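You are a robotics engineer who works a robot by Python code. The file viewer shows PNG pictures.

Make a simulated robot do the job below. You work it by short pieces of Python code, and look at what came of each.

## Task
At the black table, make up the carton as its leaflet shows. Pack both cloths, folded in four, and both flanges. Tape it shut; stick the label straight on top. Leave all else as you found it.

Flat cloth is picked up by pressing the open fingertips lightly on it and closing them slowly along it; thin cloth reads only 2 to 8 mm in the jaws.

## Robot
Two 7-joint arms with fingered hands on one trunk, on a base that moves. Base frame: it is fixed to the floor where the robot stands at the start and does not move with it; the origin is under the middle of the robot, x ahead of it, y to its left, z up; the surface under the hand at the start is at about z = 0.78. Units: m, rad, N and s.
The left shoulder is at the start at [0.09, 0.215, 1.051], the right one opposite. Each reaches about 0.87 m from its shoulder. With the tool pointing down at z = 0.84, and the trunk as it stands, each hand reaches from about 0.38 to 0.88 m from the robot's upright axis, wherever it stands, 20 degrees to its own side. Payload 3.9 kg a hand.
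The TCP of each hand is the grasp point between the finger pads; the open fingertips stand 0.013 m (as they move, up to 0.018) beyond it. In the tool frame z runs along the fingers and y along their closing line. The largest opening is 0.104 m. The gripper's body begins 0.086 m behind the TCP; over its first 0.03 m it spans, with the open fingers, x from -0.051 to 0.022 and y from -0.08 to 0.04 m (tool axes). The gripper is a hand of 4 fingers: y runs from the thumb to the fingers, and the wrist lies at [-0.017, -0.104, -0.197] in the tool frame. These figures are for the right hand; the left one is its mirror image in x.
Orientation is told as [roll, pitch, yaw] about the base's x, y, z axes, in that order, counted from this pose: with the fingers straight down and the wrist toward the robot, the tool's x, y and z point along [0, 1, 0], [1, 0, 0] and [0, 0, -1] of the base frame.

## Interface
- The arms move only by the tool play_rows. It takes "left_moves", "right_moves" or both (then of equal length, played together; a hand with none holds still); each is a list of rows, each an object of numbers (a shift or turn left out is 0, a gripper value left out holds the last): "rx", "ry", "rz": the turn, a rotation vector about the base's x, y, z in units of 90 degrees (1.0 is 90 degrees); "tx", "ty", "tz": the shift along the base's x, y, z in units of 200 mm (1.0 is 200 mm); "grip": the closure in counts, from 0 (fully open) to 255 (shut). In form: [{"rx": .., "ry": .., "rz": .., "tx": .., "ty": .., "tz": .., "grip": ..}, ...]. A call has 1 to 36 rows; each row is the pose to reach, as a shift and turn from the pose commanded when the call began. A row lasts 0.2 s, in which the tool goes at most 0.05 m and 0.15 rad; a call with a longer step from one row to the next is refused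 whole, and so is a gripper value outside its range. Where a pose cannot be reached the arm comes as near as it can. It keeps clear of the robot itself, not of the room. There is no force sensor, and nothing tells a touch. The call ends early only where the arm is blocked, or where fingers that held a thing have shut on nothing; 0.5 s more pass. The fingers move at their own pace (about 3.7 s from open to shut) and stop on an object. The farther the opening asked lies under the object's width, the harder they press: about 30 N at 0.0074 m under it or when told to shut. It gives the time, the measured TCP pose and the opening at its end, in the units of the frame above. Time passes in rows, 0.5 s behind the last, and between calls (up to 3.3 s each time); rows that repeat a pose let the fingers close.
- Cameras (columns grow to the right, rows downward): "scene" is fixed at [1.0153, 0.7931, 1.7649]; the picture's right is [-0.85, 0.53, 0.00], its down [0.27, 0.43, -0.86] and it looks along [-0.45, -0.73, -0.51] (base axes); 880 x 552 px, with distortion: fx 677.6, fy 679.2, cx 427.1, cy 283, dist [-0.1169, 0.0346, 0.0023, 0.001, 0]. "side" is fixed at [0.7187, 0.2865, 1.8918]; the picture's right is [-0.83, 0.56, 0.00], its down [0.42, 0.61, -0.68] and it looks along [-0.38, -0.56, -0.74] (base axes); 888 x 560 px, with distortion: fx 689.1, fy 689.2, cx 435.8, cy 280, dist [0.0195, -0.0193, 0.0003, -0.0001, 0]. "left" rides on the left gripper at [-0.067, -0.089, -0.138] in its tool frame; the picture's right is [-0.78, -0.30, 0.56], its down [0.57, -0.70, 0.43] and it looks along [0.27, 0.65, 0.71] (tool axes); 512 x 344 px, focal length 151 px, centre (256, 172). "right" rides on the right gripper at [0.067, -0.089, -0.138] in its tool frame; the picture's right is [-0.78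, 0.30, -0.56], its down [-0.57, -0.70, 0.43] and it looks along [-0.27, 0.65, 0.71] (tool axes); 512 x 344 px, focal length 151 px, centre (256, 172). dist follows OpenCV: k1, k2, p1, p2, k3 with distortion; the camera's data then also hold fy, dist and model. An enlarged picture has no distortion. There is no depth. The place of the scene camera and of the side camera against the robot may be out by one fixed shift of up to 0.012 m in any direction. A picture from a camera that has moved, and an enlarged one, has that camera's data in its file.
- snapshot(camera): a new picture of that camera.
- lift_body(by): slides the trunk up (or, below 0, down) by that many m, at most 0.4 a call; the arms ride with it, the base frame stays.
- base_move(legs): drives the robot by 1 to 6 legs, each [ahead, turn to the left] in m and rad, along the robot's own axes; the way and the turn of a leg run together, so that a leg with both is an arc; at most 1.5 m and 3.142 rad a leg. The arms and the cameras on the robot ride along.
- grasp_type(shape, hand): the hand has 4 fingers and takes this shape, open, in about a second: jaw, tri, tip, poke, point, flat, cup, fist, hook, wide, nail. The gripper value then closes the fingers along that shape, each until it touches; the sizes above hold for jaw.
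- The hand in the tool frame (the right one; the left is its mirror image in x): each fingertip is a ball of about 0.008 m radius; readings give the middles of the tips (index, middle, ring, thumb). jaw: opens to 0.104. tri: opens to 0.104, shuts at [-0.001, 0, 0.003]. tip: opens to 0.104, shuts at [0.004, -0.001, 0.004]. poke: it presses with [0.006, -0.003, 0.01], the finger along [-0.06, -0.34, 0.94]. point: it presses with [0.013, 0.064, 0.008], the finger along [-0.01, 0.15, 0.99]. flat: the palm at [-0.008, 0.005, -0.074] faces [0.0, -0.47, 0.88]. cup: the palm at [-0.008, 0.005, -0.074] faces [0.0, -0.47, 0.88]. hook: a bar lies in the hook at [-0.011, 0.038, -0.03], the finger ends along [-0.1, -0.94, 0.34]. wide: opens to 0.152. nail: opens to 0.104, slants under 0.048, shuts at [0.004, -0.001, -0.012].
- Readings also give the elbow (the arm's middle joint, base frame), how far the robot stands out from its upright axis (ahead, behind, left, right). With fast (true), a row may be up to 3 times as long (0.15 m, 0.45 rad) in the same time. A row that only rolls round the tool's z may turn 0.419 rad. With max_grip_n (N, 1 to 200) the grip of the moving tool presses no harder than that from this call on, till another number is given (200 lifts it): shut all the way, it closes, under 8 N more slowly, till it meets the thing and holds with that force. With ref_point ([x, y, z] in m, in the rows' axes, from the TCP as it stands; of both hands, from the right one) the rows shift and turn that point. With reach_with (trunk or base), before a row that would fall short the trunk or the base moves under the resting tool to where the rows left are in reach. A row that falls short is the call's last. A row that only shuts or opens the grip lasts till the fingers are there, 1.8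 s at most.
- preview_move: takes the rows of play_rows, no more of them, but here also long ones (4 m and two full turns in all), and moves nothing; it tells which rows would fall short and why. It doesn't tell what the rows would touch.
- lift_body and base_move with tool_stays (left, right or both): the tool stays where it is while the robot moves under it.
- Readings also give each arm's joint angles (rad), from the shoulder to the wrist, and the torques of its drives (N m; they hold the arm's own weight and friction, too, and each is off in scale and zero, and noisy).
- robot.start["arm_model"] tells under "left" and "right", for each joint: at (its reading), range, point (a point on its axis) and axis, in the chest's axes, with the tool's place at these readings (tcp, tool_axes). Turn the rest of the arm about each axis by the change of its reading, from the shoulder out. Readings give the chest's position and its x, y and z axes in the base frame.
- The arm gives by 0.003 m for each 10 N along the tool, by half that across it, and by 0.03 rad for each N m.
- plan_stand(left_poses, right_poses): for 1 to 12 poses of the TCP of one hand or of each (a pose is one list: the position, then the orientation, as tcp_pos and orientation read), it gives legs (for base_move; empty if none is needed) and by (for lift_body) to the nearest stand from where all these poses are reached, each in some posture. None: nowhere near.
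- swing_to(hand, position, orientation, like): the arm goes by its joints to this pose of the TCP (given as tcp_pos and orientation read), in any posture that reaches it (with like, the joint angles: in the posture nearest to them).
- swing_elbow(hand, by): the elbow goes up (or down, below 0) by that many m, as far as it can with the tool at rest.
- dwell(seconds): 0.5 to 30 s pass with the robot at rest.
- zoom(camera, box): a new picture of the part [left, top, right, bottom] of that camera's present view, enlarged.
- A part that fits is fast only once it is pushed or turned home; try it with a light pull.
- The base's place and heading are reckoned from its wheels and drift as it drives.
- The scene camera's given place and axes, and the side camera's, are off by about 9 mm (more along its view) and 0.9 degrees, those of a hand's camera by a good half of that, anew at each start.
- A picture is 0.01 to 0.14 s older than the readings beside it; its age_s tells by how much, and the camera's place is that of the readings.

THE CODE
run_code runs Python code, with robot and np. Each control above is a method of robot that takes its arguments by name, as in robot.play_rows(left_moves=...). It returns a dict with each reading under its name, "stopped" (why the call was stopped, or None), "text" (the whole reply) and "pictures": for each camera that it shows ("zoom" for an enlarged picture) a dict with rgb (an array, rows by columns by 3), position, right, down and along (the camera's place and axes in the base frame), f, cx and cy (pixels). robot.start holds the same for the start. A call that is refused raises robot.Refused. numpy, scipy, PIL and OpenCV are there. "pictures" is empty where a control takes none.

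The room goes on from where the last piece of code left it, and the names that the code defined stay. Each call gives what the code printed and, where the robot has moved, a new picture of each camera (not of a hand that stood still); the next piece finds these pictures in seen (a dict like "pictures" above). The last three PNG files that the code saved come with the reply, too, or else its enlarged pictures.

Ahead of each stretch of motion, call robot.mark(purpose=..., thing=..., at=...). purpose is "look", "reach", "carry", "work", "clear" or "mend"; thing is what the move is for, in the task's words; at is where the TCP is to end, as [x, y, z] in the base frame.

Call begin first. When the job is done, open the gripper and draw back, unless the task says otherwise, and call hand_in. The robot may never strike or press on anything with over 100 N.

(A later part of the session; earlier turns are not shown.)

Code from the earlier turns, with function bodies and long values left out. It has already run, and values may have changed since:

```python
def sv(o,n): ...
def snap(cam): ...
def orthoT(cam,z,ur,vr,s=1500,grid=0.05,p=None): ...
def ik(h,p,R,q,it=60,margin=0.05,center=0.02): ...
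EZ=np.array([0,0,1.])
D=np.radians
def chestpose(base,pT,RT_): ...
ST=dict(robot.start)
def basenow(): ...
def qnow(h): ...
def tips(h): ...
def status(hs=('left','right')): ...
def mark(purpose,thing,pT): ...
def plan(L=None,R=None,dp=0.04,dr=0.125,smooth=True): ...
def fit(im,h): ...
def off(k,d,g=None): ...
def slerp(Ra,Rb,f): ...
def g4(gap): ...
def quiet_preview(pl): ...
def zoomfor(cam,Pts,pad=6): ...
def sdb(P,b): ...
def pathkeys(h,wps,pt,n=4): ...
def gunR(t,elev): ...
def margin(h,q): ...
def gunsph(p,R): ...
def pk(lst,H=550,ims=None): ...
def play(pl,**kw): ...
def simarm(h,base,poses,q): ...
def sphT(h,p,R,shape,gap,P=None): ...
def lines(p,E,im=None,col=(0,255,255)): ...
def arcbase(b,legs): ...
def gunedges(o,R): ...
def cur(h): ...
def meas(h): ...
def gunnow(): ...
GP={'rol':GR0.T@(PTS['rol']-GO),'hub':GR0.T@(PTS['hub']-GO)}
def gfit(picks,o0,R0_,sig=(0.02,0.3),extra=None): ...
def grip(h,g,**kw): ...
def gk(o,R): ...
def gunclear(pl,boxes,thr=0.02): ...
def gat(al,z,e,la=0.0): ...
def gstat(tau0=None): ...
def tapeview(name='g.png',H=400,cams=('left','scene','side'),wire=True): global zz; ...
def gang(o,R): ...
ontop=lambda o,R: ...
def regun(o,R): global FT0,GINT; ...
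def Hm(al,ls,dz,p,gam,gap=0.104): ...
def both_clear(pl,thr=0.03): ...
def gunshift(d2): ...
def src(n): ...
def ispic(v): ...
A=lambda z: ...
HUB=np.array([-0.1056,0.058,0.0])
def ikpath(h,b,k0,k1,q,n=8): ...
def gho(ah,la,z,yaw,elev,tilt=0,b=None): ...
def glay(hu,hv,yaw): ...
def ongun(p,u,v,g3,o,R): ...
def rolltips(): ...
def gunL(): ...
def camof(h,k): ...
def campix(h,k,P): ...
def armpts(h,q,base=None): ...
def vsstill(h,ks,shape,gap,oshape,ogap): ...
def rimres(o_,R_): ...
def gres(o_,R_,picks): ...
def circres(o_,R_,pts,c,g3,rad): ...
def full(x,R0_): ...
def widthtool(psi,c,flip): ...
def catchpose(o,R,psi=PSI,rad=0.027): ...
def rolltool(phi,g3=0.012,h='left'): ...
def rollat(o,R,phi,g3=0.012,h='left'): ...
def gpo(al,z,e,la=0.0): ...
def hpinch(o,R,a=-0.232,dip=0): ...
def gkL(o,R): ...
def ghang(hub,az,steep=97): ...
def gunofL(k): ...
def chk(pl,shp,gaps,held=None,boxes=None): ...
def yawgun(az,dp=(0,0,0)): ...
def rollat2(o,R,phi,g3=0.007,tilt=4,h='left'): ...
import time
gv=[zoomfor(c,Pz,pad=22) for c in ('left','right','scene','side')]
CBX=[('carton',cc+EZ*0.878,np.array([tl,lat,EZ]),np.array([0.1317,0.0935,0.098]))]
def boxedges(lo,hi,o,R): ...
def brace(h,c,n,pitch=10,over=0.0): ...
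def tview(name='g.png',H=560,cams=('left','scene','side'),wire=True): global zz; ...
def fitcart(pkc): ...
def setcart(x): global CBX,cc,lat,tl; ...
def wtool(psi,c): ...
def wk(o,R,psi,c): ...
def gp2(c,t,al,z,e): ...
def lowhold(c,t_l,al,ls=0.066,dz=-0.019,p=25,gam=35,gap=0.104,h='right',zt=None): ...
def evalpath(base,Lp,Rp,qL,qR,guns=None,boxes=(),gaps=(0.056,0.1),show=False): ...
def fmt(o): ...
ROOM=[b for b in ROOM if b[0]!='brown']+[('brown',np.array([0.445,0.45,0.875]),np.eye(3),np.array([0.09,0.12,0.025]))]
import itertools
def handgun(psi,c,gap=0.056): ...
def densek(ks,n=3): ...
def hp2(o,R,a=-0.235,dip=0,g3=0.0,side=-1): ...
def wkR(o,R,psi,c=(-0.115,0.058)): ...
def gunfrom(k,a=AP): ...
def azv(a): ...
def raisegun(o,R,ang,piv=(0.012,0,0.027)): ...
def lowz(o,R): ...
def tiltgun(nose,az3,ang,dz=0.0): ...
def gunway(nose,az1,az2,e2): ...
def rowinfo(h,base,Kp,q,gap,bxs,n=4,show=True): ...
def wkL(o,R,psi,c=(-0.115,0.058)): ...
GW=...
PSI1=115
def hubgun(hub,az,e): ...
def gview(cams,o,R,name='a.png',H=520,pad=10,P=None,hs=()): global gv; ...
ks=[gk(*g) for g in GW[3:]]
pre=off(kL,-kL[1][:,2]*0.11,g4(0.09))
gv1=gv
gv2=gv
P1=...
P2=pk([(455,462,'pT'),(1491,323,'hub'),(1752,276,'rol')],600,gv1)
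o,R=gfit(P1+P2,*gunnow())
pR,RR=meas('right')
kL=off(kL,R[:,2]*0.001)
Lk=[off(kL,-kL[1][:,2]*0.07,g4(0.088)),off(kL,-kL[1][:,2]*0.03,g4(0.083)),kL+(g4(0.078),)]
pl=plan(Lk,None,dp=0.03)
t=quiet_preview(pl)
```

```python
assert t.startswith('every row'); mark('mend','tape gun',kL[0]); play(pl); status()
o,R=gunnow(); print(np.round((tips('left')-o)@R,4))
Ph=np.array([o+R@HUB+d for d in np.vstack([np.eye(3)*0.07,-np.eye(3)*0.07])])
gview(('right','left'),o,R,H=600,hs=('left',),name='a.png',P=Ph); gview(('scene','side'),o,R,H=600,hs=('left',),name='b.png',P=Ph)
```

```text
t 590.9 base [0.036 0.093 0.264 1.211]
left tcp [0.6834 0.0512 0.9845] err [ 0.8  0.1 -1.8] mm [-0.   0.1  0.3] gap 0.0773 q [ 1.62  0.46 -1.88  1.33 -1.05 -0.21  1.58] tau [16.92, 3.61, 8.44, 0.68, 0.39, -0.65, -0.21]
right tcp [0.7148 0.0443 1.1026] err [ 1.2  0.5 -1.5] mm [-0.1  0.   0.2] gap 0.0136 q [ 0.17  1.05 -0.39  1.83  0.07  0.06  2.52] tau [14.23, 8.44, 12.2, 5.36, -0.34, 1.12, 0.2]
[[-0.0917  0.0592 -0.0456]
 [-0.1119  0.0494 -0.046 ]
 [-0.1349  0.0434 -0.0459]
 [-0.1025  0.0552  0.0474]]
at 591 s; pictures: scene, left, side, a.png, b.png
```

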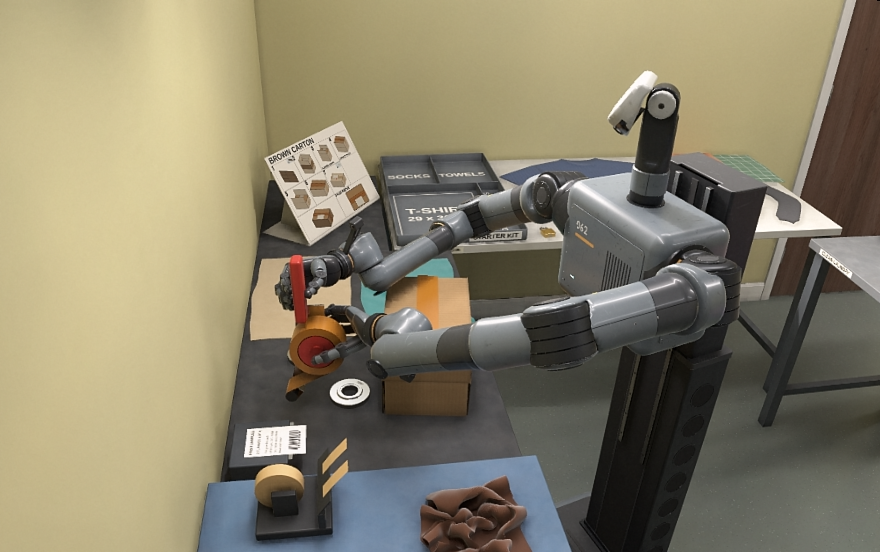

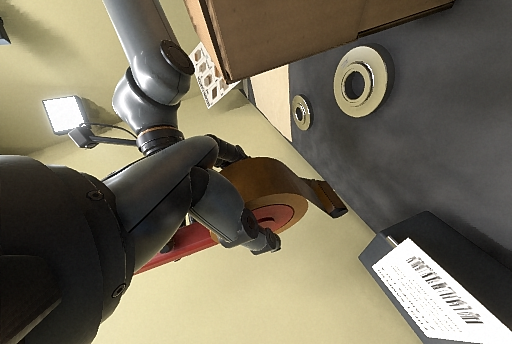

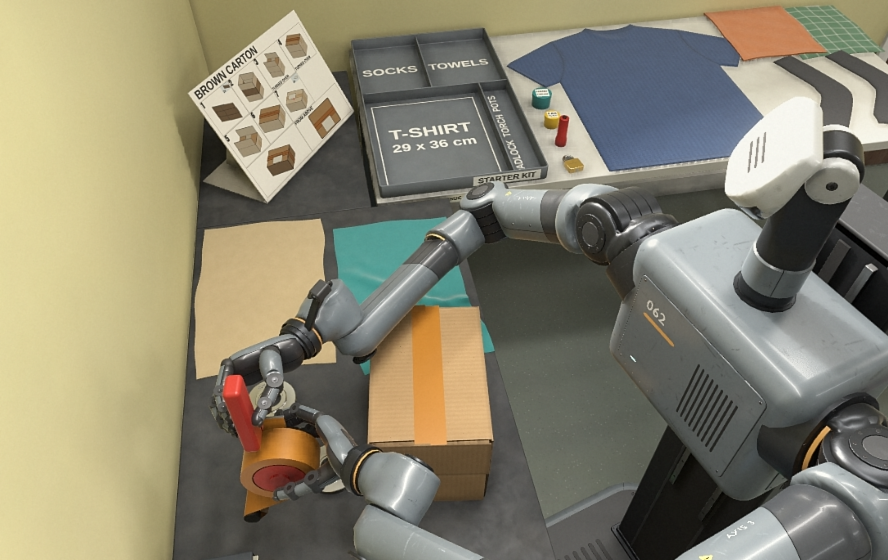

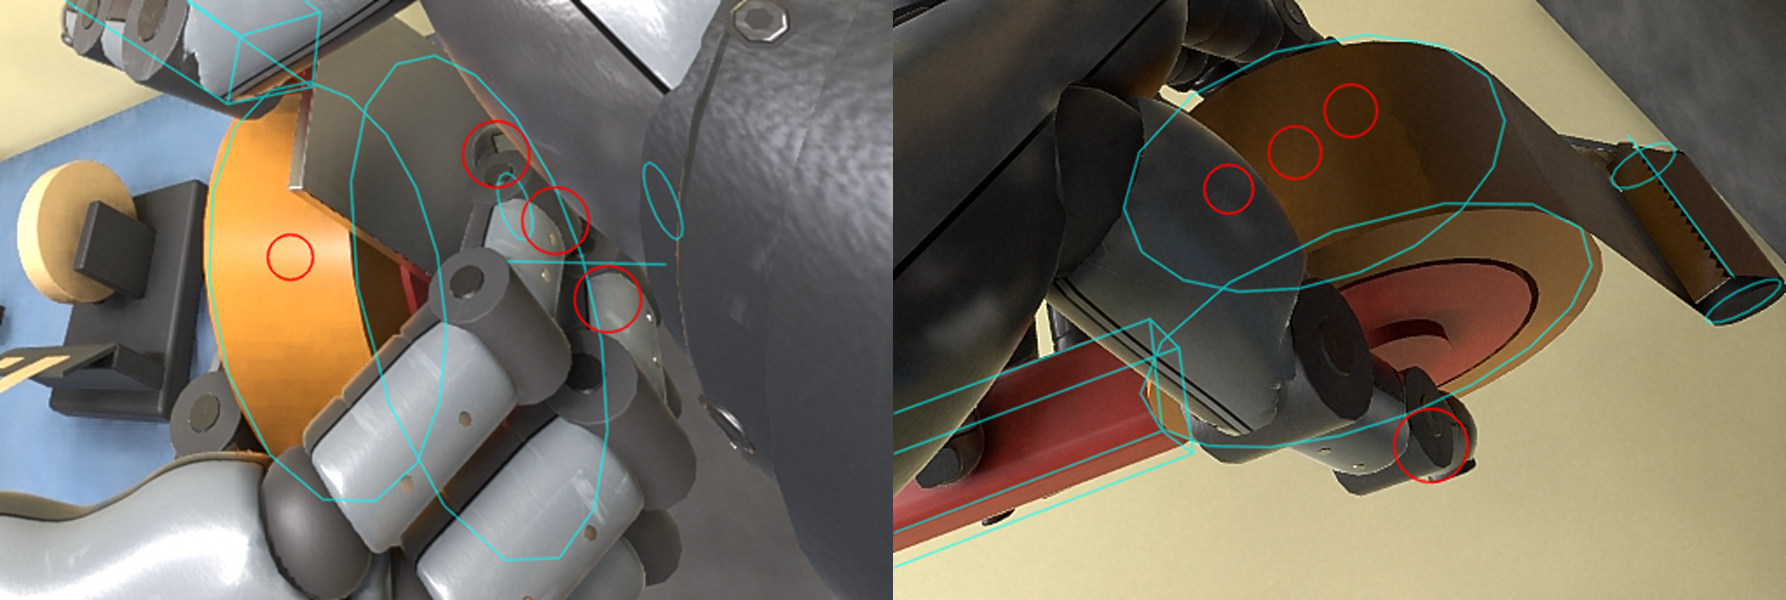

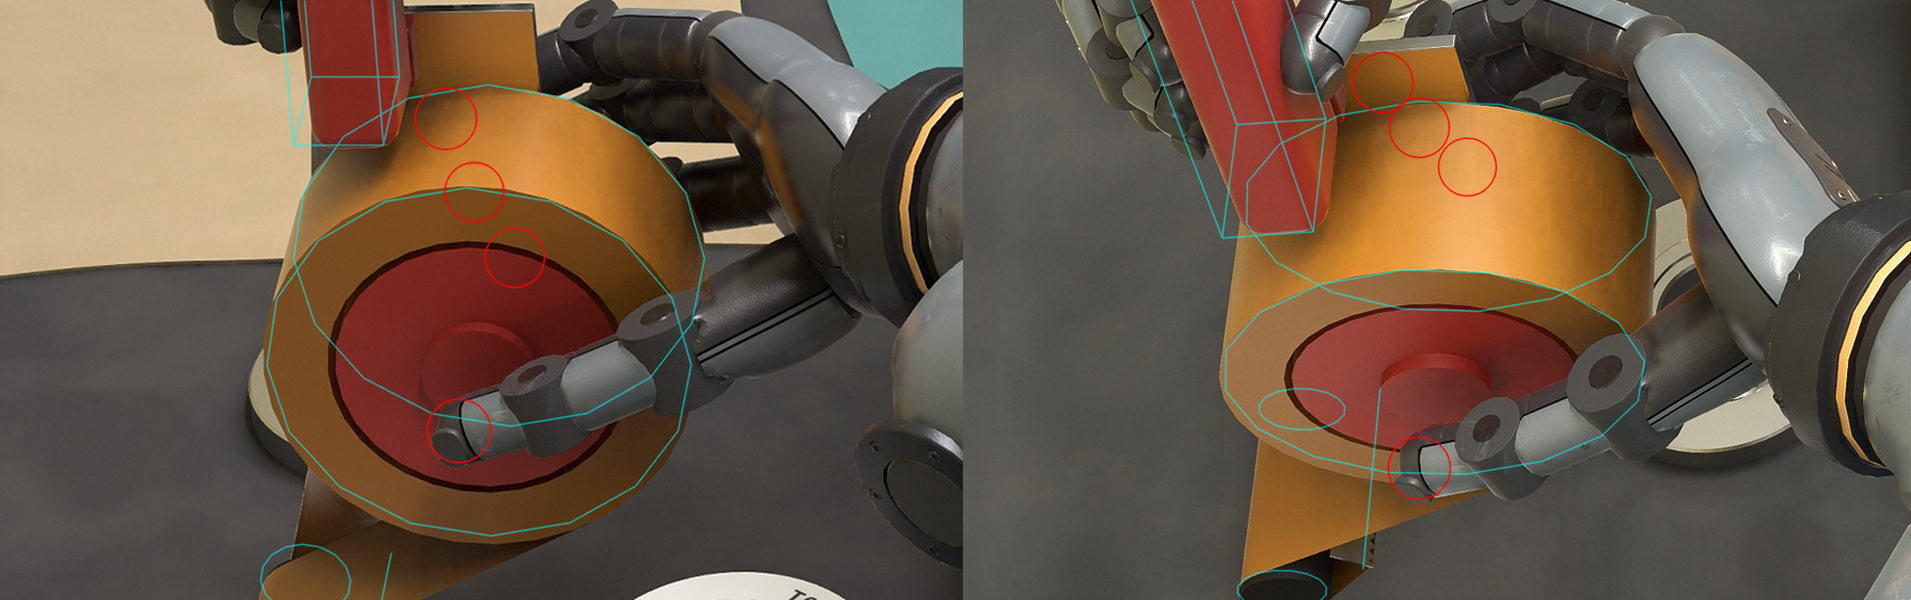

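```python
grip('left',165); print('gapL',ST['left_finger_gap'],np.round((tips('left')-o)@R,4))
assert 0.045<ST['left_finger_gap']<0.064
pL_,RL_=meas('left'); GINL=(RL_.T@(o-pL_),RL_.T@R)
z0=snap('left')
grip('right',140); status()
gview(('right','left'),*gunL(),H=600,hs=('left',),name='a.png'); gv1=gv; gview(('scene','side'),*gunL(),H=600,hs=('left',),name='b.png'); gv2=gv
```

```text
gapL 0.0462 [[-0.094   0.0599 -0.0332]
 [-0.1121  0.0505 -0.0337]
 [-0.1336  0.0451 -0.0347]
 [-0.1031  0.0566  0.0361]]
t 594.4 base [0.036 0.093 0.264 1.211]
left tcp [0.6823 0.0511 0.9848] err [-0.2 -0.  -1.5] mm [-0.   0.2  0.3] gap 0.0462 q [ 1.63  0.46 -1.89  1.34 -1.04 -0.21  1.57] tau [19.49, 5.93, 9.71, -0.08, 0.56, -1.39, -0.29]
right tcp [0.7148 0.0443 1.1025] err [ 1.2  0.5 -1.6] mm [-0.1  0.2  0.2] gap 0.0458 q [ 0.17  1.05 -0.39  1.83  0.07  0.06  2.52] tau [11.8, 8.64, 10.04, 4.33, -0.47, 0.67, -0.05]
at 594 s; pictures: scene, right, left, side, a.png, b.png
```

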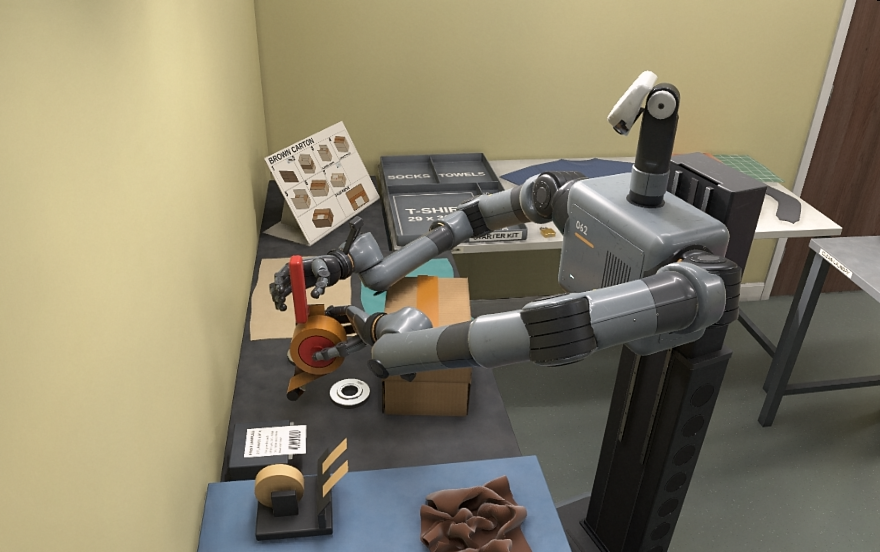

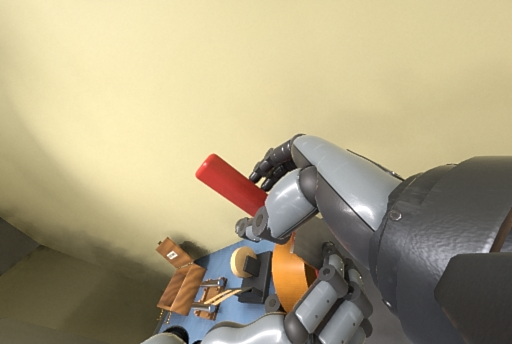

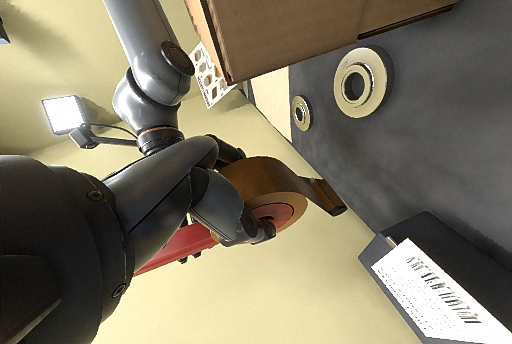

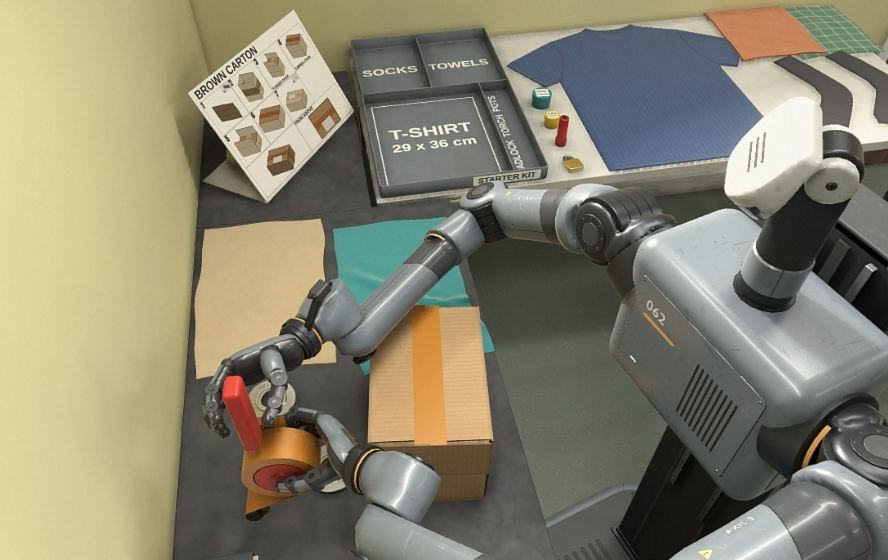

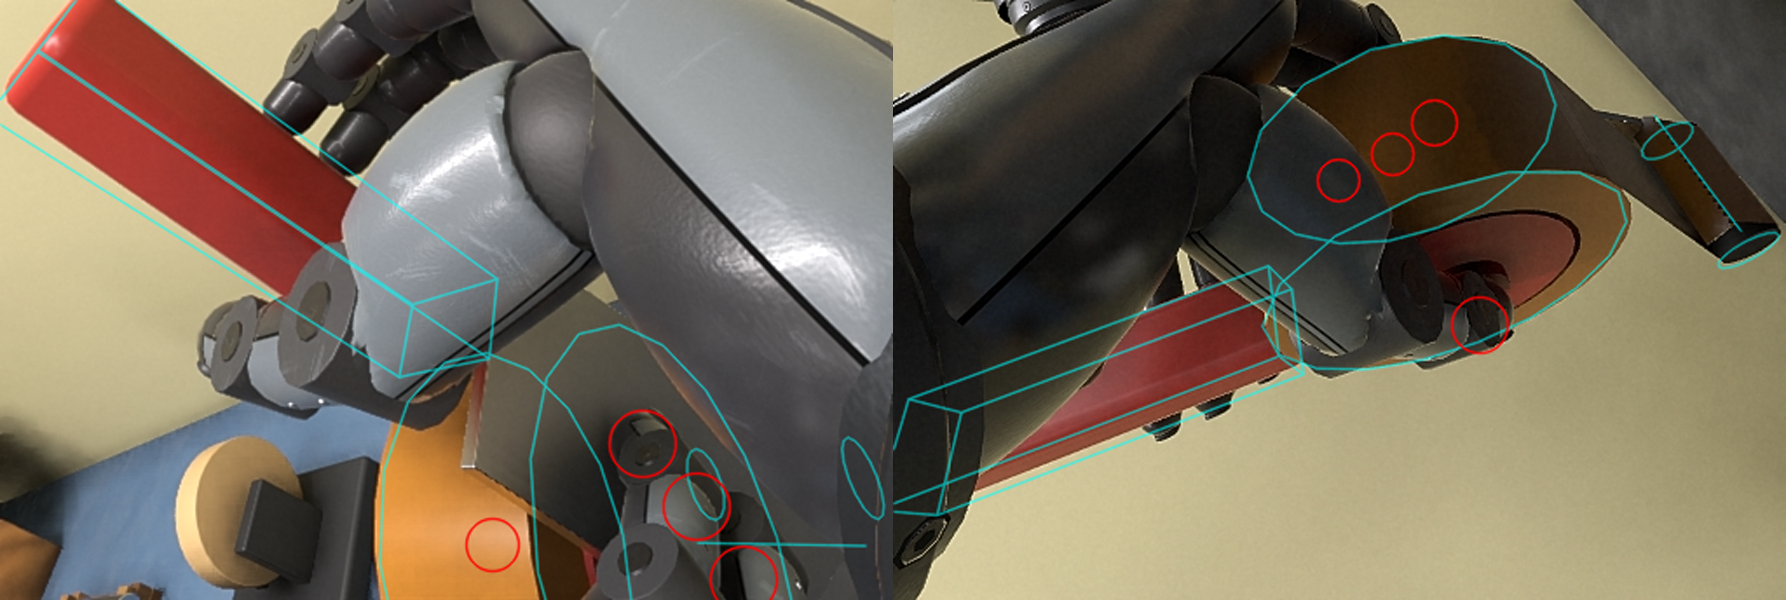

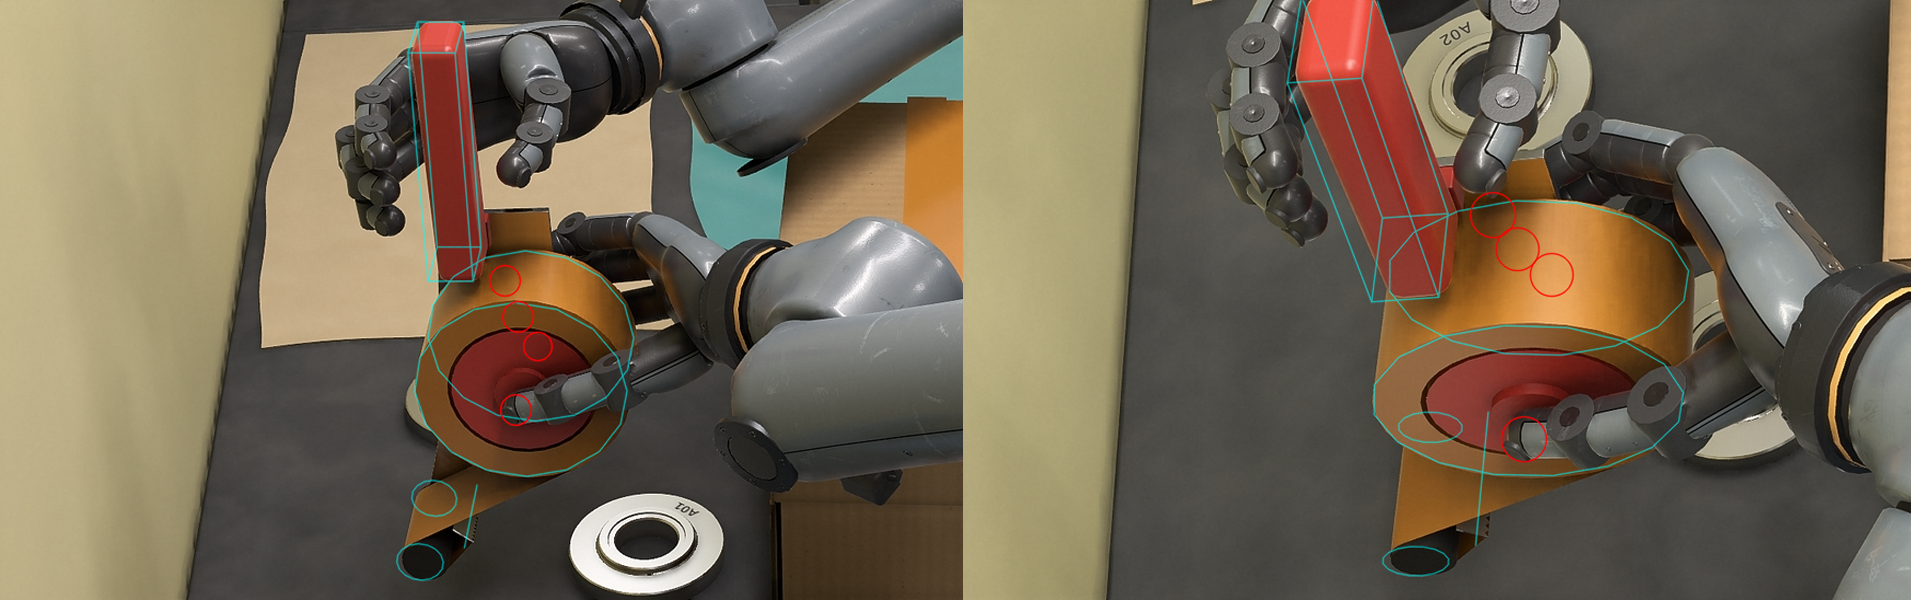

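```python
ROOM=[b for b in ROOM if b[0]!='label']+[('label',np.array([0.772,0.1735,0.856]),np.eye(3),np.array([0.055,0.0375,0.001]))]
bP=basenow(); GPK=(np.array([0.712,-0.10,0.792]),gunR(azv(93),-5.3)); hubP=GPK[0]+GPK[1]@HUB
PW=[gunL(),hubgun((0.68,0.055,0.985),25,82),hubgun((0.685,0.045,0.965),60,58),hubgun((0.695,0.025,0.93),86,28),hubgun(hubP+[0,0,0.03],93,2),GPK]
rs,w=rowinfo('left',bP,[gkL(*g) for g in PW],qnow('left'),0.055,ROOM+CBX); print(w)
print('gun',[min((round((sdb(gunsph(*g)[0],b)-gunsph(*g)[1]).min()*1000),b[0]) for b in ROOM[1:]+CBX) for g in PW])
PSI2,CW=125,(-0.127,0.045)
kR=wkR(*GPK,PSI2,CW); pR,RR=cur('right')
Rw=[cur('right'),(pR-RR[:,2]*0.11+EZ*0.03,RR),(np.array([0.70,-0.16,1.12]),slerp(RR,kR[1],0.3))]
Rin=[(np.array([0.71,0.0,1.05]),slerp(RR,kR[1],0.75)),off(kR,-kR[1][:,2]*0.11),kR]
rs,w=rowinfo('right',bP,Rw+Rin,qnow('right'),0.082,ROOM+CBX); print(w); qpick=rs[-1][0]
STK4=[(-0.165,0.915,145),(-0.144,0.915,145),(-0.144,0.945,145),(-0.144,0.975,138),(-0.132,0.988,115),(-0.09,0.988,98),(-0.04,0.988,84),(0.02,0.988,70),(0.08,0.988,56),(0.132,0.988,42),(0.144,0.975,20),(0.144,0.945,3),(0.144,0.915,-2)]
guns=[gpo(*x) for x in STK4]; Rp=densek([wkR(*g,PSI2,CW) for g in guns],3); gd=densek(guns,3)
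for legs in ([[-0.09,D(-24)]],[[-0.13,D(-24)]],[[-0.09,D(-15)]],[[-0.13,D(-10)]]):
  for cz in (1.21,1.3):
    b=arcbase(bP,legs); b=(b[0],b[1],b[2],cz)
    q=ik('right',*chestpose(b,*Rp[0]),np.array([-0.5,1.1,1.6,1.0,-0.8,1.5,2.1])*np.array([-1,1,-1,1,-1,1,1]),it=80)[0]
    rs=simarm('right',b,Rp,q); print(np.round(b,2),'ik %.3f m %.2f'%(max(r[1] for r in rs),min(margin('right',r[0]) for r in rs)),np.round(rs[0][0],1),np.round(rs[18][0],1),np.round(rs[-1][0],1))
```

```text
[ 1.62  0.46 -1.87  1.35 -1.02 -0.19  1.54] 0.000 el [0.34 0.42 1.24] wr [0.56 0.13 1.07] 38 ('carton', 'f0')
[ 1.98  0.2  -2.18  1.54  0.25 -0.69  1.21] 0.000 el [0.34 0.32 1.32] wr [0.54 0.07 1.08] 16 ('carton', 'cam')
[ 1.85  0.03 -1.9   1.22  1.02 -0.95  0.99] 0.000 el [0.35 0.28 1.27] wr [0.59 0.02 1.1 ] 51 ('carton', 'cam')
[ 1.62 -0.01 -1.67  1.    1.08 -0.96  1.27] 0.000 el [0.35 0.28 1.21] wr [0.63 0.04 1.08] 69 ('carton', 'th')
[ 1.34  0.04 -1.58  0.97  0.85 -0.62  1.54] 0.000 el [0.34 0.32 1.14] wr [0.63 0.08 1.01] 9 ('carton', 'arm')
[ 1.22  0.03 -1.53  0.9   0.77 -0.48  1.53] 0.000 el [0.33 0.32 1.1 ] wr [0.63 0.1  0.96] 10 ('carton', 'arm')
(np.float64(0.004447146671882667), 'carton', 'arm', 18)
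gun [(43, 'lab'), (31, 'lab'), (69, 'carton'), (69, 'label'), (5, 'label'), (27, 'lab')]
[ 0.16  1.05 -0.38  1.86  0.14  0.05  2.46] 0.000 el [ 0.29 -0.32  1.07] wr [ 0.62 -0.1   1.09] 24 ('carton', 'arm')
[-0.13  1.36 -0.15  1.9   0.46  0.28  2.38] 0.000 el [ 0.24 -0.37  1.15] wr [ 0.61 -0.21  1.12] 56 ('carton', 'arm')
[-0.75  1.82  0.39  1.63 -0.13  0.47  2.84] 0.000 el [ 0.24 -0.37  1.28] wr [ 0.61 -0.28  1.2 ] 124 ('wall', 'f1')
[-0.67  2.52  0.16  1.71 -0.39  0.15  2.95] 0.056 el [ 0.32 -0.25  1.4 ] wr [ 0.63 -0.11  1.18] 111 ('wall', 'f1')
[-1.1   2.52  0.59  1.53 -0.9   0.27  2.95] 0.153 el [ 0.37 -0.25  1.35] wr [ 0.64 -0.08  1.11] 36 ('lab', 'f0')
[-1.1   2.52  0.36  1.61 -0.81  0.04  2.95] 0.156 el [ 0.36 -0.25  1.34] wr [ 0.61 -0.13  1.06] 23 ('lab', 'f0')
(np.float64(0.020697514641339117), 'lab', 'f0', 19)
[-0.05  0.09 -0.15  1.21] ik 0.024 m 0.05 [ 0.6  1.2 -1.5  1.1  0.8  1.5  2.3] [ 2.2  1.8 -2.5  2.1 -0.3  0.2  3. ] [ 1.9 -0.3 -1.9  1.   1.4 -1.6  1.4]
[-0.05  0.09 -0.15  1.3 ] ik 0.010 m 0.05 [ 0.6  0.7 -2.1  0.4  1.4  1.8  2.4] [ 1.2  1.7 -1.7  2.3  0.4 -0.   2.1] [ 1.5 -0.4 -1.8  0.8  1.  -1.6  1.4]
[-0.09  0.09 -0.15  1.21] ik 0.014 m 0.05 [ 0.6  1.1 -1.5  1.   0.9  1.5  2.3] [ 2.   1.7 -2.3  2.  -0.1  0.2  2.9] [ 1.7 -0.4 -1.8  0.7  1.2 -1.6  1.2]
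[-0.09  0.09 -0.15  1.3 ] ik 0.034 m 0.05 [ 0.7  0.7 -2.3  0.5  1.5  1.8  2.3] [ 1.4  1.6 -1.8  2.1  0.5  0.   2.1] [ 1.5 -0.4 -1.7  0.7  0.9 -1.6  1.3]
[-0.05  0.08  0.    1.21] ik 0.244 m 0.05 [ 0.4  1.4 -1.5  1.3  0.9  1.6  2.2] [ 0.4  2.3 -0.8  2.4  0.7  0.2  2.1] [-1.1  2.5  1.2  2.4  1.1 -1.2  1.5]
[-0.05  0.08  0.    1.3 ] ik 0.001 m 0.05 [ 0.4  1.  -1.5  0.7  1.   1.7  2.3] [ 1.9  2.  -2.5  2.4  0.6 -0.   1.9] [ 1.6 -0.2 -1.9  1.   1.2 -1.6  1.5]
[-0.09  0.07  0.09  1.21] ik 0.236 m 0.05 [ 0.3  1.4 -1.4  1.2  1.   1.6  2.2] [ 0.4  2.3 -0.8  2.4  0.9  0.2  2.1] [-1.1  2.5  1.2  2.3  1.2 -1.1  1.5]
[-0.09  0.07  0.09  1.3 ] ik 0.267 m 0.05 [ 0.3  0.9 -1.5  0.6  1.   1.7  2.3] [-0.2  2.2 -0.2  2.3  2.1  0.1  0.8] [-1.1  2.5  0.7  2.3  2.8  0.6 -0.7]
at 594 s; pictures: none, as the robot has not moved
```

```python
t1=time.time(); RES=[]
guns=[gpo(*x) for x in STK4]
for psi in (125,135):
  Rp=densek([wkR(*g,psi,CW) for g in guns],2)
  for (dl,dh),cz in itertools.product([(-0.06,-35),(-0.06,-24),(-0.10,-30),(-0.10,-20),(-0.14,-24)],(1.16,1.24,1.32)):
    b=arcbase(bP,[[dl,D(dh)]]); b=(b[0],b[1],b[2],cz)
    for q0 in ([0.6,1.2,-1.5,1.1,0.8,1.5,2.3],[0.2,0.7,-0.5,1.1,-0.1,1.5,2.5],[0.6,1.2,-1.5,1.1,-2.3,-1.5,-0.8],[0.2,0.7,-0.3,1.1,2.6,-1.5,-0.6]):
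        q,ep,er,_=ik('right',*chestpose(b,*Rp[0]),np.array(q0),it=40,center=0)
        if ep>0.002: continue
        rs=simarm('right',b,Rp,q); e=max(r[1] for r in rs); m=min(margin('right',r[0]) for r in rs); jump=max(np.abs(a[0]-c_[0]).max() for a,c_ in zip(rs[:-1],rs[1:]))
        if e<0.002: RES.append((round(m,2),psi,dl,dh,cz,round(jump,2),np.round(rs[0][0],1),np.round(rs[12][0],1),np.round(rs[-1][0],1),round(rs[0][3][3][2],2),round(rs[12][3][3][2],2),round(rs[-1][3][3][2],2)))
print(time.time()-t1,len(RES))
for r in sorted(RES,key=lambda r:-r[0])[:16]: print(*r)
```

```text
6.653034210205078 6
0.14 125 -0.1 -20 1.16 0.35 [-0.1  0.8  0.3  1.3  2.7 -1.3  0.1] [ 0.1  1.3  0.2  2.3  1.5 -0.9  1.2] [ 1.9 -0.1 -1.7  1.1  1.3 -1.7  1.4] 0.97 1.1 1.21
0.12 125 -0.1 -20 1.24 0.29 [ 0.1  0.8  0.1  0.9  2.7 -1.4 -0.1] [ 0.   1.2  0.   2.3  1.3 -0.9  1.1] [ 1.6 -0.2 -1.7  0.9  1.1 -1.7  1.4] 1.04 1.14 1.22
0.07 135 -0.1 -20 1.16 0.47 [-0.1  1.   0.2  1.3  2.7 -1.2 -0. ] [ 0.3  1.6  0.   2.3  1.6 -0.9  1.2] [ 1.9 -0.3 -1.8  0.8  1.3 -1.8  1.2] 1.0 1.19 1.18
0.06 135 -0.06 -24 1.16 0.52 [-0.1  1.   0.2  1.4  2.7 -1.2  0. ] [ 0.2  1.6  0.1  2.4  1.6 -0.9  1.2] [ 2.  -0.3 -1.8  1.   1.4 -1.8  1.3] 1.0 1.19 1.21
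0.05 125 -0.06 -24 1.16 0.37 [-0.1  0.8  0.2  1.3  2.7 -1.3  0.1] [ 0.1  1.3  0.2  2.4  1.5 -0.9  1.2] [ 2.  -0.2 -1.7  1.2  1.4 -1.7  1.5] 0.97 1.1 1.23
0.05 125 -0.06 -24 1.24 0.4 [ 0.1  0.8  0.1  1.   2.7 -1.4 -0.1] [-0.   1.2  0.1  2.4  1.3 -0.9  1.1] [ 1.7 -0.3 -1.7  1.1  1.1 -1.8  1.5] 1.04 1.13 1.23
at 594 s; pictures: none, as the robot has not moved
```

```python
FL=[np.array([0.6268,-0.0299]),np.array([0.7249,-0.1882])]
def gunfl(o,R):
    P=[o+R@[0,0,z] for z in (-0.028,0.027)]+[o+R@[x,0.01,z] for x in np.linspace(-0.03,-0.29,14) for z in ((-0.03,0.025) if x>-0.17 else (-0.016,0.016))]
    return min(np.linalg.norm(p[:2]-f)-0.044-(0.012 if i<2 else 0) for i,p in enumerate(P) for f in FL)
def bclear(S_,bxs): return min((round((sdb(S_[0],b)-S_[1]).min()*1000),b[0],S_[2][(sdb(S_[0],b)-S_[1]).argmin()]) for b in bxs)
out=[]
for u,v,az in itertools.product((0.70,0.72,0.74,0.76),(-0.11,-0.08,-0.05,-0.02),(95,102,110,120)):
    g=(np.array([u,v,0.792]),gunR(azv(az),-5.3)); df=gunfl(*g); dg=min(bclear(gunsph(g[0]+EZ*z,g[1]),ROOM[1:]+CBX)[0] for z in (0,0.03,0.06))
    if df<0.008 or dg<12: continue
    kl=gkL(*g); ql,e1,_,_=ik('left',*chestpose(bP,*kl),np.array([1.3,0.04,-1.58,0.97,0.85,-0.6,1.54]),it=30); dl=bclear(sphT('left',*kl,'jaw',0.08,armpts('left',ql,bP)),ROOM[1:]+CBX)
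    kr=wkR(*g,PSI2,CW); qr,e2,_,_=ik('right',*chestpose(bP,*kr),np.array([1.63,0.7,-2.0,1.6,0.91,-1.38,1.53]),it=30); dr_=bclear(sphT('right',*kr,'jaw',0.08,armpts('right',qr,bP)),ROOM[1:]+CBX)
    out.append((min(dl[0],dr_[0]),u,v,az,round(df*1000),dg,dl,dr_,round(e1+e2,4),np.round(ql,1),np.round(qr,1)))
for r in sorted(out,key=lambda r:-r[0])[:10]: print(*r)
```

```text
2 0.72 -0.08 102 12 26 (17, 'carton', 'arm') (2, 'carton', 'arm') 0.0001 [ 1.2  0.1 -1.5  1.1  0.5 -0.6  1.9] [ 1.5  0.7 -2.1  1.6  0.7 -1.3  1.5]
-2 0.72 -0.05 110 12 25 (9, 'carton', 'cam') (-2, 'label', 'f0') 0.0001 [ 1.1  0.2 -1.5  1.2  0.4 -0.8  2. ] [ 1.5  0.7 -2.1  1.7  0.6 -1.3  1.5]
-5 0.74 -0.02 120 34 15 (3, 'label', 'f2') (-5, 'carton', 'arm') 0.0001 [ 1.1  0.2 -1.5  1.2  0.3 -0.9  2.2] [ 1.5  0.7 -2.2  1.7  0.5 -1.2  1.5]
-9 0.72 -0.02 120 14 21 (3, 'carton', 'cam') (-9, 'carton', 'arm') 0.0002 [ 1.1  0.2 -1.5  1.3  0.3 -1.   2.2] [ 1.5  0.7 -2.2  1.8  0.5 -1.2  1.5]
-17 0.76 -0.08 110 39 17 (-4, 'carton', 'arm') (-17, 'carton', 'arm') 0.0001 [ 1.2 -0.  -1.5  0.9  0.5 -0.7  1.9] [ 1.5  0.7 -2.1  1.6  0.6 -1.2  1.4]
-19 0.74 -0.11 102 17 12 (-15, 'carton', 'arm') (-19, 'carton', 'arm') 0.0001 [ 1.2 -0.1 -1.5  0.8  0.6 -0.5  1.8] [ 1.5  0.7 -2.1  1.6  0.7 -1.2  1.5]
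-21 0.74 -0.08 110 20 34 (-3, 'carton', 'arm') (-21, 'carton', 'arm') 0.0001 [ 1.2  0.  -1.5  1.   0.4 -0.7  2. ] [ 1.5  0.8 -2.1  1.7  0.6 -1.2  1.5]
-27 0.74 -0.05 120 19 37 (-6, 'carton', 'arm') (-27, 'carton', 'arm') 0.0002 [ 1.1  0.1 -1.5  1.2  0.3 -0.9  2.2] [ 1.5  0.8 -2.2  1.8  0.4 -1.2  1.5]
-28 0.76 -0.05 120 37 21 (-5, 'carton', 'arm') (-28, 'carton', 'arm') 0.0001 [ 1.1  0.1 -1.5  1.   0.4 -0.9  2.2] [ 1.5  0.8 -2.2  1.7  0.4 -1.1  1.4]
-36 0.76 -0.11 110 14 27 (-34, 'carton', 'arm') (-36, 'carton', 'arm') 0.0001 [ 1.2 -0.1 -1.5  0.7  0.5 -0.6  1.9] [ 1.5  0.8 -2.2  1.6  0.5 -1.2  1.5]
at 594 s; pictures: none, as the robot has not moved
```

```python
out=[]
for u,v,az in itertools.product((0.705,0.712,0.72),(-0.10,-0.085,-0.07,-0.055),(95,98,101,104)):
    g=(np.array([u,v,0.792]),gunR(azv(az),-5.3)); df=gunfl(*g); dg=min(bclear(gunsph(g[0]+EZ*z,g[1]),ROOM[1:]+CBX)[0] for z in (0,0.03,0.06))
    if df<0.005 or dg<10: continue
    kl=gkL(*g); ql,e1,_,_=ik('left',*chestpose(bP,*kl),np.array([1.3,0.04,-1.58,0.97,0.85,-0.6,1.54]),it=30); dl=bclear(sphT('left',*kl,'jaw',0.08,armpts('left',ql,bP)),ROOM[1:]+CBX)
    kr=wkR(*g,122,(-0.125,0.048)); qr,e2,_,_=ik('right',*chestpose(bP,*kr),np.array([1.63,0.7,-2.0,1.6,0.91,-1.38,1.53]),it=30); dr_=bclear(sphT('right',*kr,'jaw',0.08,armpts('right',qr,bP)),ROOM[1:]+CBX)
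    out.append((min(dl[0],dr_[0]),u,v,az,round(df*1000),dg,dl,dr_,round(e1+e2,4),np.round(ql,1),np.round(qr,1),np.round(armpts('right',qr,bP)[[3,7]],2).tolist()))
for r in sorted(out,key=lambda r:-r[0])[:8]: print(*r)
```

```text
8 0.72 -0.085 98 16 11 (19, 'carton', 'arm') (8, 'carton', 'arm') 0.0001 [ 1.2  0.1 -1.5  1.   0.6 -0.5  1.7] [ 1.5  0.7 -2.1  1.6  0.8 -1.3  1.5] [[0.47, -0.12, 1.21], [0.54, 0.11, 0.96]]
7 0.712 -0.07 101 7 22 (13, 'lab', 'f2') (7, 'lab', 'f0') 0.0001 [ 1.2  0.2 -1.5  1.1  0.5 -0.6  1.9] [ 1.5  0.7 -2.1  1.6  0.7 -1.3  1.5] [[0.47, -0.11, 1.22], [0.52, 0.11, 0.96]]
6 0.712 -0.085 98 8 19 (20, 'carton', 'cam') (6, 'carton', 'arm') 0.0001 [ 1.2  0.1 -1.5  1.   0.6 -0.6  1.8] [ 1.5  0.7 -2.1  1.6  0.7 -1.3  1.5] [[0.47, -0.12, 1.21], [0.53, 0.11, 0.96]]
4 0.712 -0.055 101 10 10 (4, 'lab', 'f2') (4, 'lab', 'f0') 0.0 [ 1.2  0.2 -1.5  1.2  0.5 -0.6  1.8] [ 1.5  0.7 -2.1  1.6  0.7 -1.3  1.5] [[0.47, -0.1, 1.21], [0.52, 0.13, 0.96]]
4 0.712 -0.055 104 8 17 (11, 'carton', 'cam') (4, 'label', 'f0') 0.0001 [ 1.1  0.2 -1.5  1.2  0.4 -0.7  1.9] [ 1.5  0.7 -2.1  1.6  0.7 -1.3  1.5] [[0.47, -0.11, 1.22], [0.51, 0.12, 0.96]]
4 0.72 -0.055 104 15 11 (5, 'lab', 'f2') (4, 'lab', 'f0') 0.0001 [ 1.1  0.2 -1.5  1.1  0.5 -0.6  1.9] [ 1.5  0.7 -2.1  1.6  0.7 -1.3  1.5] [[0.47, -0.11, 1.21], [0.52, 0.12, 0.96]]
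3 0.705 -0.07 95 6 14 (11, 'lab', 'f2') (3, 'lab', 'f0') 0.0 [ 1.2  0.2 -1.5  1.1  0.7 -0.5  1.7] [ 1.5  0.6 -2.1  1.5  0.8 -1.3  1.5] [[0.47, -0.1, 1.21], [0.53, 0.13, 0.96]]
2 0.712 -0.07 98 10 18 (10, 'lab', 'f2') (2, 'lab', 'f0') 0.0 [ 1.2  0.2 -1.5  1.1  0.6 -0.6  1.8] [ 1.5  0.7 -2.1  1.6  0.8 -1.3  1.5] [[0.47, -0.11, 1.21], [0.53, 0.12, 0.96]]
at 594 s; pictures: none, as the robot has not moved
```

```python
out=[]
for u,v,az in itertools.product((0.62,0.65,0.68,0.71),(0.03,0.06,0.09,0.12,0.15),(125,135,145,155,165)):
    g=(np.array([u,v,0.792]),gunR(azv(az),-5.3)); df=gunfl(*g); dg=min(bclear(gunsph(g[0]+EZ*z,g[1]),ROOM[1:]+CBX)[0] for z in (0,0.03,0.06)); tl_=g[0]+g[1]@[-0.285,0.016,0]
    if df<0.005 or dg<10 or tl_[1]>0.232 or tl_[0]<0.32: continue
    kl=gkL(*g); ql,e1,_,_=ik('left',*chestpose(bP,*kl),np.array([1.1,0.2,-1.5,1.3,0.3,-1.0,2.2]),it=30); dl=bclear(sphT('left',*kl,'jaw',0.08,armpts('left',ql,bP)),ROOM[1:]+CBX)
    kr=wkR(*g,122,(-0.125,0.048)); qr,e2,_,_=ik('right',*chestpose(bP,*kr),np.array([1.5,0.7,-2.1,1.8,0.5,-1.2,1.5]),it=30); dr_=bclear(sphT('right',*kr,'jaw',0.08,armpts('right',qr,bP)),ROOM[1:]+CBX)
    out.append((min(dl[0],dr_[0]),u,v,az,round(df*1000),dg,dl,dr_,round(e1+e2,4),np.round(ql,1),np.round(qr,1),np.round(armpts('right',qr,bP)[[3,7]],2).tolist()))
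for r in sorted(out,key=lambda r:-r[0])[:8]: print(*r)
g=(np.array([0.585,0.055,0.792]),gunR(azv(92),13.6)); print(gunfl(*g))
kl=gkL(*g); ql,e1,_,_=ik('left',*chestpose(bP,*kl),np.array([1.1,0.2,-1.5,1.3,0.3,-1.0,2.2]),it=30); dl=bclear(sphT('left',*kl,'jaw',0.08,armpts('left',ql,bP)),ROOM[1:]+CBX)
kr=wkR(*g,122,(-0.125,0.048)); qr,e2,_,_=ik('right',*chestpose(bP,*kr),np.array([1.5,0.7,-2.1,1.8,0.5,-1.2,1.5]),it=30); dr_=bclear(sphT('right',*kr,'jaw',0.08,armpts('right',qr,bP)),ROOM[1:]+CBX); print(dl,dr_,np.round(ql,1),np.round(qr,1))
```

```text
-20 0.62 0.06 145 15 18 (0, 'carton', 'arm') (-20, 'carton', 'arm') 0.0001 [ 0.8  0.4 -1.5  1.8  0.  -1.6  2.6] [ 1.5  0.8 -2.2  2.2  0.1 -1.3  1.5] [[0.47, -0.14, 1.22], [0.36, 0.06, 0.96]]
-23 0.62 0.09 155 41 32 (-9, 'carton', 'arm') (-23, 'carton', 'arm') 0.0002 [ 0.8  0.3 -1.5  1.8  0.  -1.8  2.7] [ 1.5  0.8 -2.3  2.2 -0.1 -1.2  1.4] [[0.47, -0.15, 1.22], [0.36, 0.04, 0.96]]
-24 0.71 0.03 135 20 17 (4, 'carton', 'cam') (-24, 'carton', 'arm') 0.0001 [ 1.   0.3 -1.5  1.5  0.2 -1.3  2.4] [ 1.5  0.8 -2.1  1.9  0.3 -1.1  1.4] [[0.47, -0.14, 1.22], [0.45, 0.08, 0.96]]
-30 0.62 0.15 165 98 28 (3, 'carton', 'arm') (-30, 'carton', 'arm') 0.0002 [ 0.7  0.3 -1.4  1.8  0.  -1.9  2.7] [ 1.5  0.7 -2.3  2.1 -0.1 -1.1  1.4] [[0.47, -0.13, 1.22], [0.37, 0.06, 0.96]]
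-35 0.62 0.12 165 69 43 (-15, 'carton', 'arm') (-35, 'carton', 'arm') 0.0002 [ 0.7  0.2 -1.5  1.7  0.  -1.9  2.8] [ 1.5  0.8 -2.3  2.2 -0.2 -1.   1.4] [[0.46, -0.15, 1.23], [0.37, 0.03, 0.96]]
-40 0.62 0.09 165 39 13 (-35, 'carton', 'arm') (-40, 'carton', 'base') 0.0002 [ 0.8  0.2 -1.5  1.7  0.  -1.9  2.8] [ 1.5  0.9 -2.3  2.2 -0.3 -1.   1.4] [[0.46, -0.19, 1.23], [0.37, 0.0, 0.96]]
-40 0.71 0.06 145 40 26 (-5, 'carton', 'arm') (-40, 'carton', 'arm') 0.0001 [ 0.9  0.3 -1.4  1.5  0.1 -1.4  2.5] [ 1.5  0.8 -2.2  1.9  0.1 -1.   1.4] [[0.46, -0.15, 1.23], [0.44, 0.06, 0.96]]
-43 0.68 0.15 165 105 18 (-10, 'carton', 'arm') (-43, 'carton', 'arm') 0.0002 [ 0.8  0.3 -1.4  1.6  0.1 -1.7  2.7] [ 1.5  0.8 -2.2  2.  -0.1 -0.9  1.3] [[0.47, -0.14, 1.23], [0.42, 0.06, 0.96]]
0.030981619433280688
(50, 'carton', 'cam') (78, 'carton', 'arm') [ 1.2  0.6 -1.6  1.8  0.5 -1.   1.7] [ 1.5  0.7 -1.8  1.9  0.8 -1.5  1.9]
at 594 s; pictures: none, as the robot has not moved
```

```python
sv(orthoT('scene',0.863,(0.28,0.88),(0.12,0.52),s=1700),'a.png')
Pe=np.array([[0.45,0.275,0.863],[0.75,0.275,0.863],[0.6,0.36,0.863]])
z=zoomfor('left',Pe,pad=10); sv(fit(lines(z,[(np.array([0.3,0.275,0.863]),np.array([0.88,0.275,0.863])),(np.array([0.3,0.245,0.78]),np.array([0.88,0.245,0.78]))]),600),'b.png')
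```

```text
at 594 s; pictures: a.png, b.png
```

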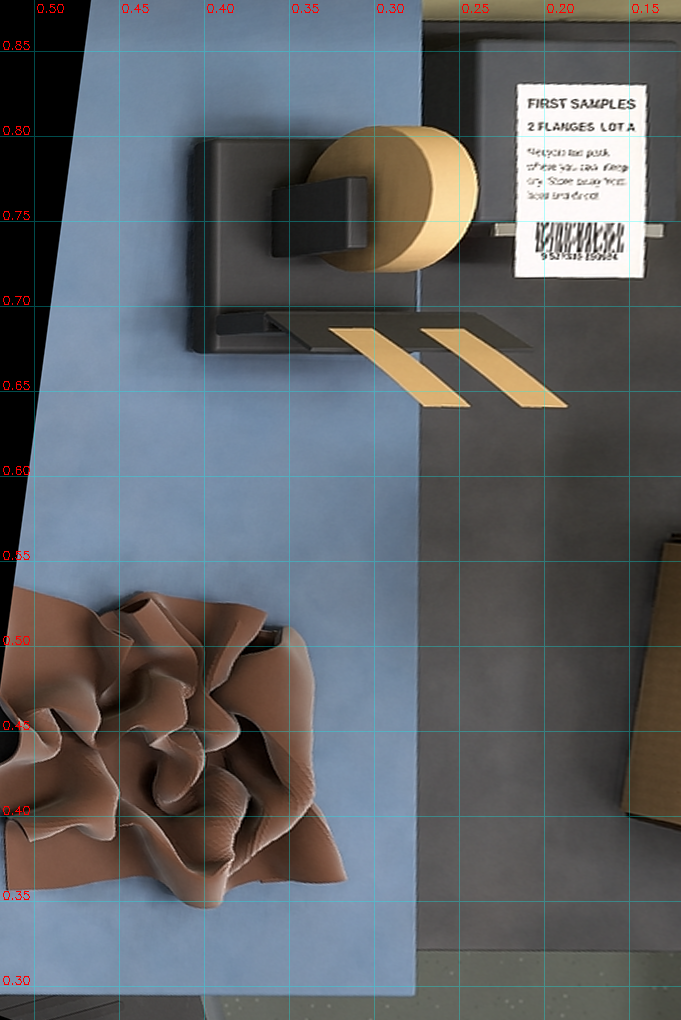

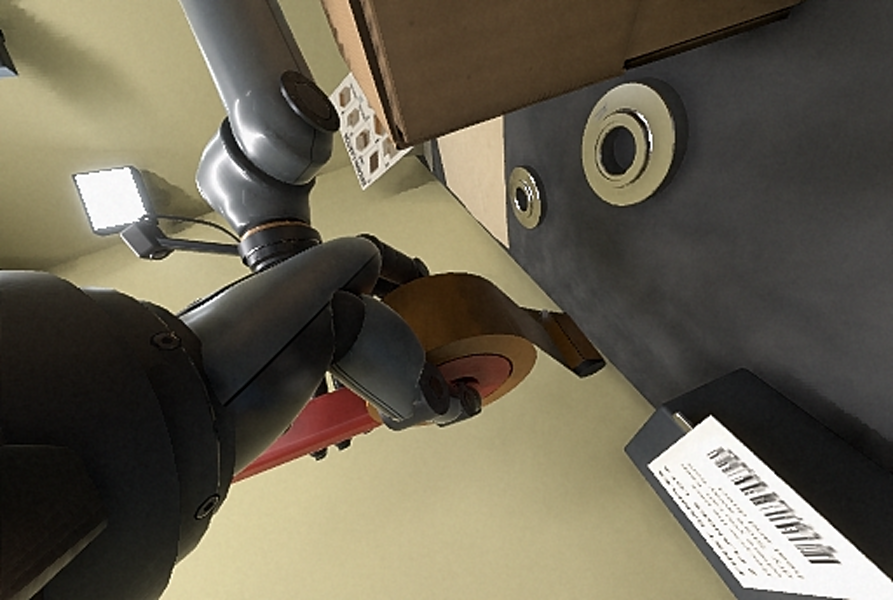

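```python
ROOM=[b for b in ROOM if b[0]!='disp']+[('disp',np.array([0.72,0.355,0.915]),np.eye(3),np.array([0.082,0.068,0.052]))]
GPK=(np.array([0.598,0.068,0.792]),gunR(azv(90),14.15)); hubP=GPK[0]+GPK[1]@HUB; print(hubP)
PW=[hubgun((0.672,0.08,0.99),22,83),hubgun((0.645,0.12,0.98),58,64),hubgun((0.612,0.155,0.945),86,38),hubgun(hubP+[0,0.003,0.022],90,19)]
pR,RR=cur('right'); Rw=(pR-RR[:,2]*0.085+EZ*0.015,RR,g4(0.08))
pl=plan(pathkeys('left',[cur('left')]+[gkL(*g) for g in PW],np.zeros(3)),pathkeys('right',[off(Rw,RR[:,2]*0.02)]+[Rw]*4,np.zeros(3)),dp=0.03,dr=0.11)
chk(pl,{'left':'jaw','right':'jaw'},{'left':0.05,'right':0.06},'left',ROOM+CBX); t=quiet_preview(pl); print(t[:30])
PSI2,CW=125,(-0.126,0.046); kR=wkR(*GPK,PSI2,CW)
qR=simarm('right',bP,[k[:2] for k in pl['right']],qnow('right'))[-1][0]
Rin=[Rw[:2],(np.array([0.68,0.10,1.09]),slerp(RR,kR[1],0.18)),(np.array([0.63,0.19,1.04]),slerp(RR,kR[1],0.6)),off(kR,-kR[1][:,2]*0.10),kR]
rs,w=rowinfo('right',bP,Rin,qR,0.082,ROOM+CBX); print(w)
```

```text
[0.598  0.1562 0.8741]
left n 24 ik 0.0000 m 0.40 [ 1.3  0.6 -1.6  1.8  0.7 -1.   1.6] box [(34, 9, 'carton'), (35, 8, 'carton'), (36, 10, 'carton'), (39, 0, 'carton')]
right n 24 ik 0.0000 m 0.53 [-0.   1.4 -0.3  2.   0.9  0.2  1.9] box [(27, 0, 'carton'), (35, 1, 'carton'), (40, 2, 'carton'), (42, 3, 'carton')]
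arms [49, 62, 69, 67, 67, 69, 73, 76, 80, 85, 88, 90, 92, 95, 103, 113, 125, 137, 149, 158, 165, 177, 190, 196]
gun-other [18, 26, 44, 57, 73, 81, 89, 94, 95, 99, 104, 111, 118, 126, 138, 151, 163, 174, 184, 191, 198, 207, 217, 223]
gun-box [(12, 23, 'table'), (13, 20, 'disp'), (13, 21, 'disp')]
every row is in reach
left fin
[-0.03  1.42 -0.27  1.97  0.94  0.22  1.93] 0.000 el [ 0.26 -0.37  1.16] wr [ 0.61 -0.18  1.1 ] 65 ('carton', 'arm')
[ 0.22  0.98 -0.33  2.12  0.63 -0.53  1.76] 0.000 el [ 0.3  -0.31  1.05] wr [ 0.59 -0.04  1.12] 52 ('carton', 'arm')
[ 0.83  0.88 -0.84  2.12  0.56 -1.4   1.67] 0.000 el [ 0.42 -0.22  1.11] wr [0.55 0.12 1.17] 70 ('carton', 'arm')
[ 1.25  0.53 -1.34  1.73  0.7  -1.86  1.52] 0.000 el [ 0.46 -0.08  1.16] wr [0.53 0.25 1.11] 45 ('disp', 'f0')
[ 1.19  0.59 -1.54  1.73  0.64 -1.68  1.64] 0.000 el [ 0.46 -0.11  1.14] wr [0.53 0.22 1.02] 60 ('disp', 'f0')
(np.float64(0.043502028352381344), 'disp', 'f0', 13)
at 594 s; pictures: scene, side
```

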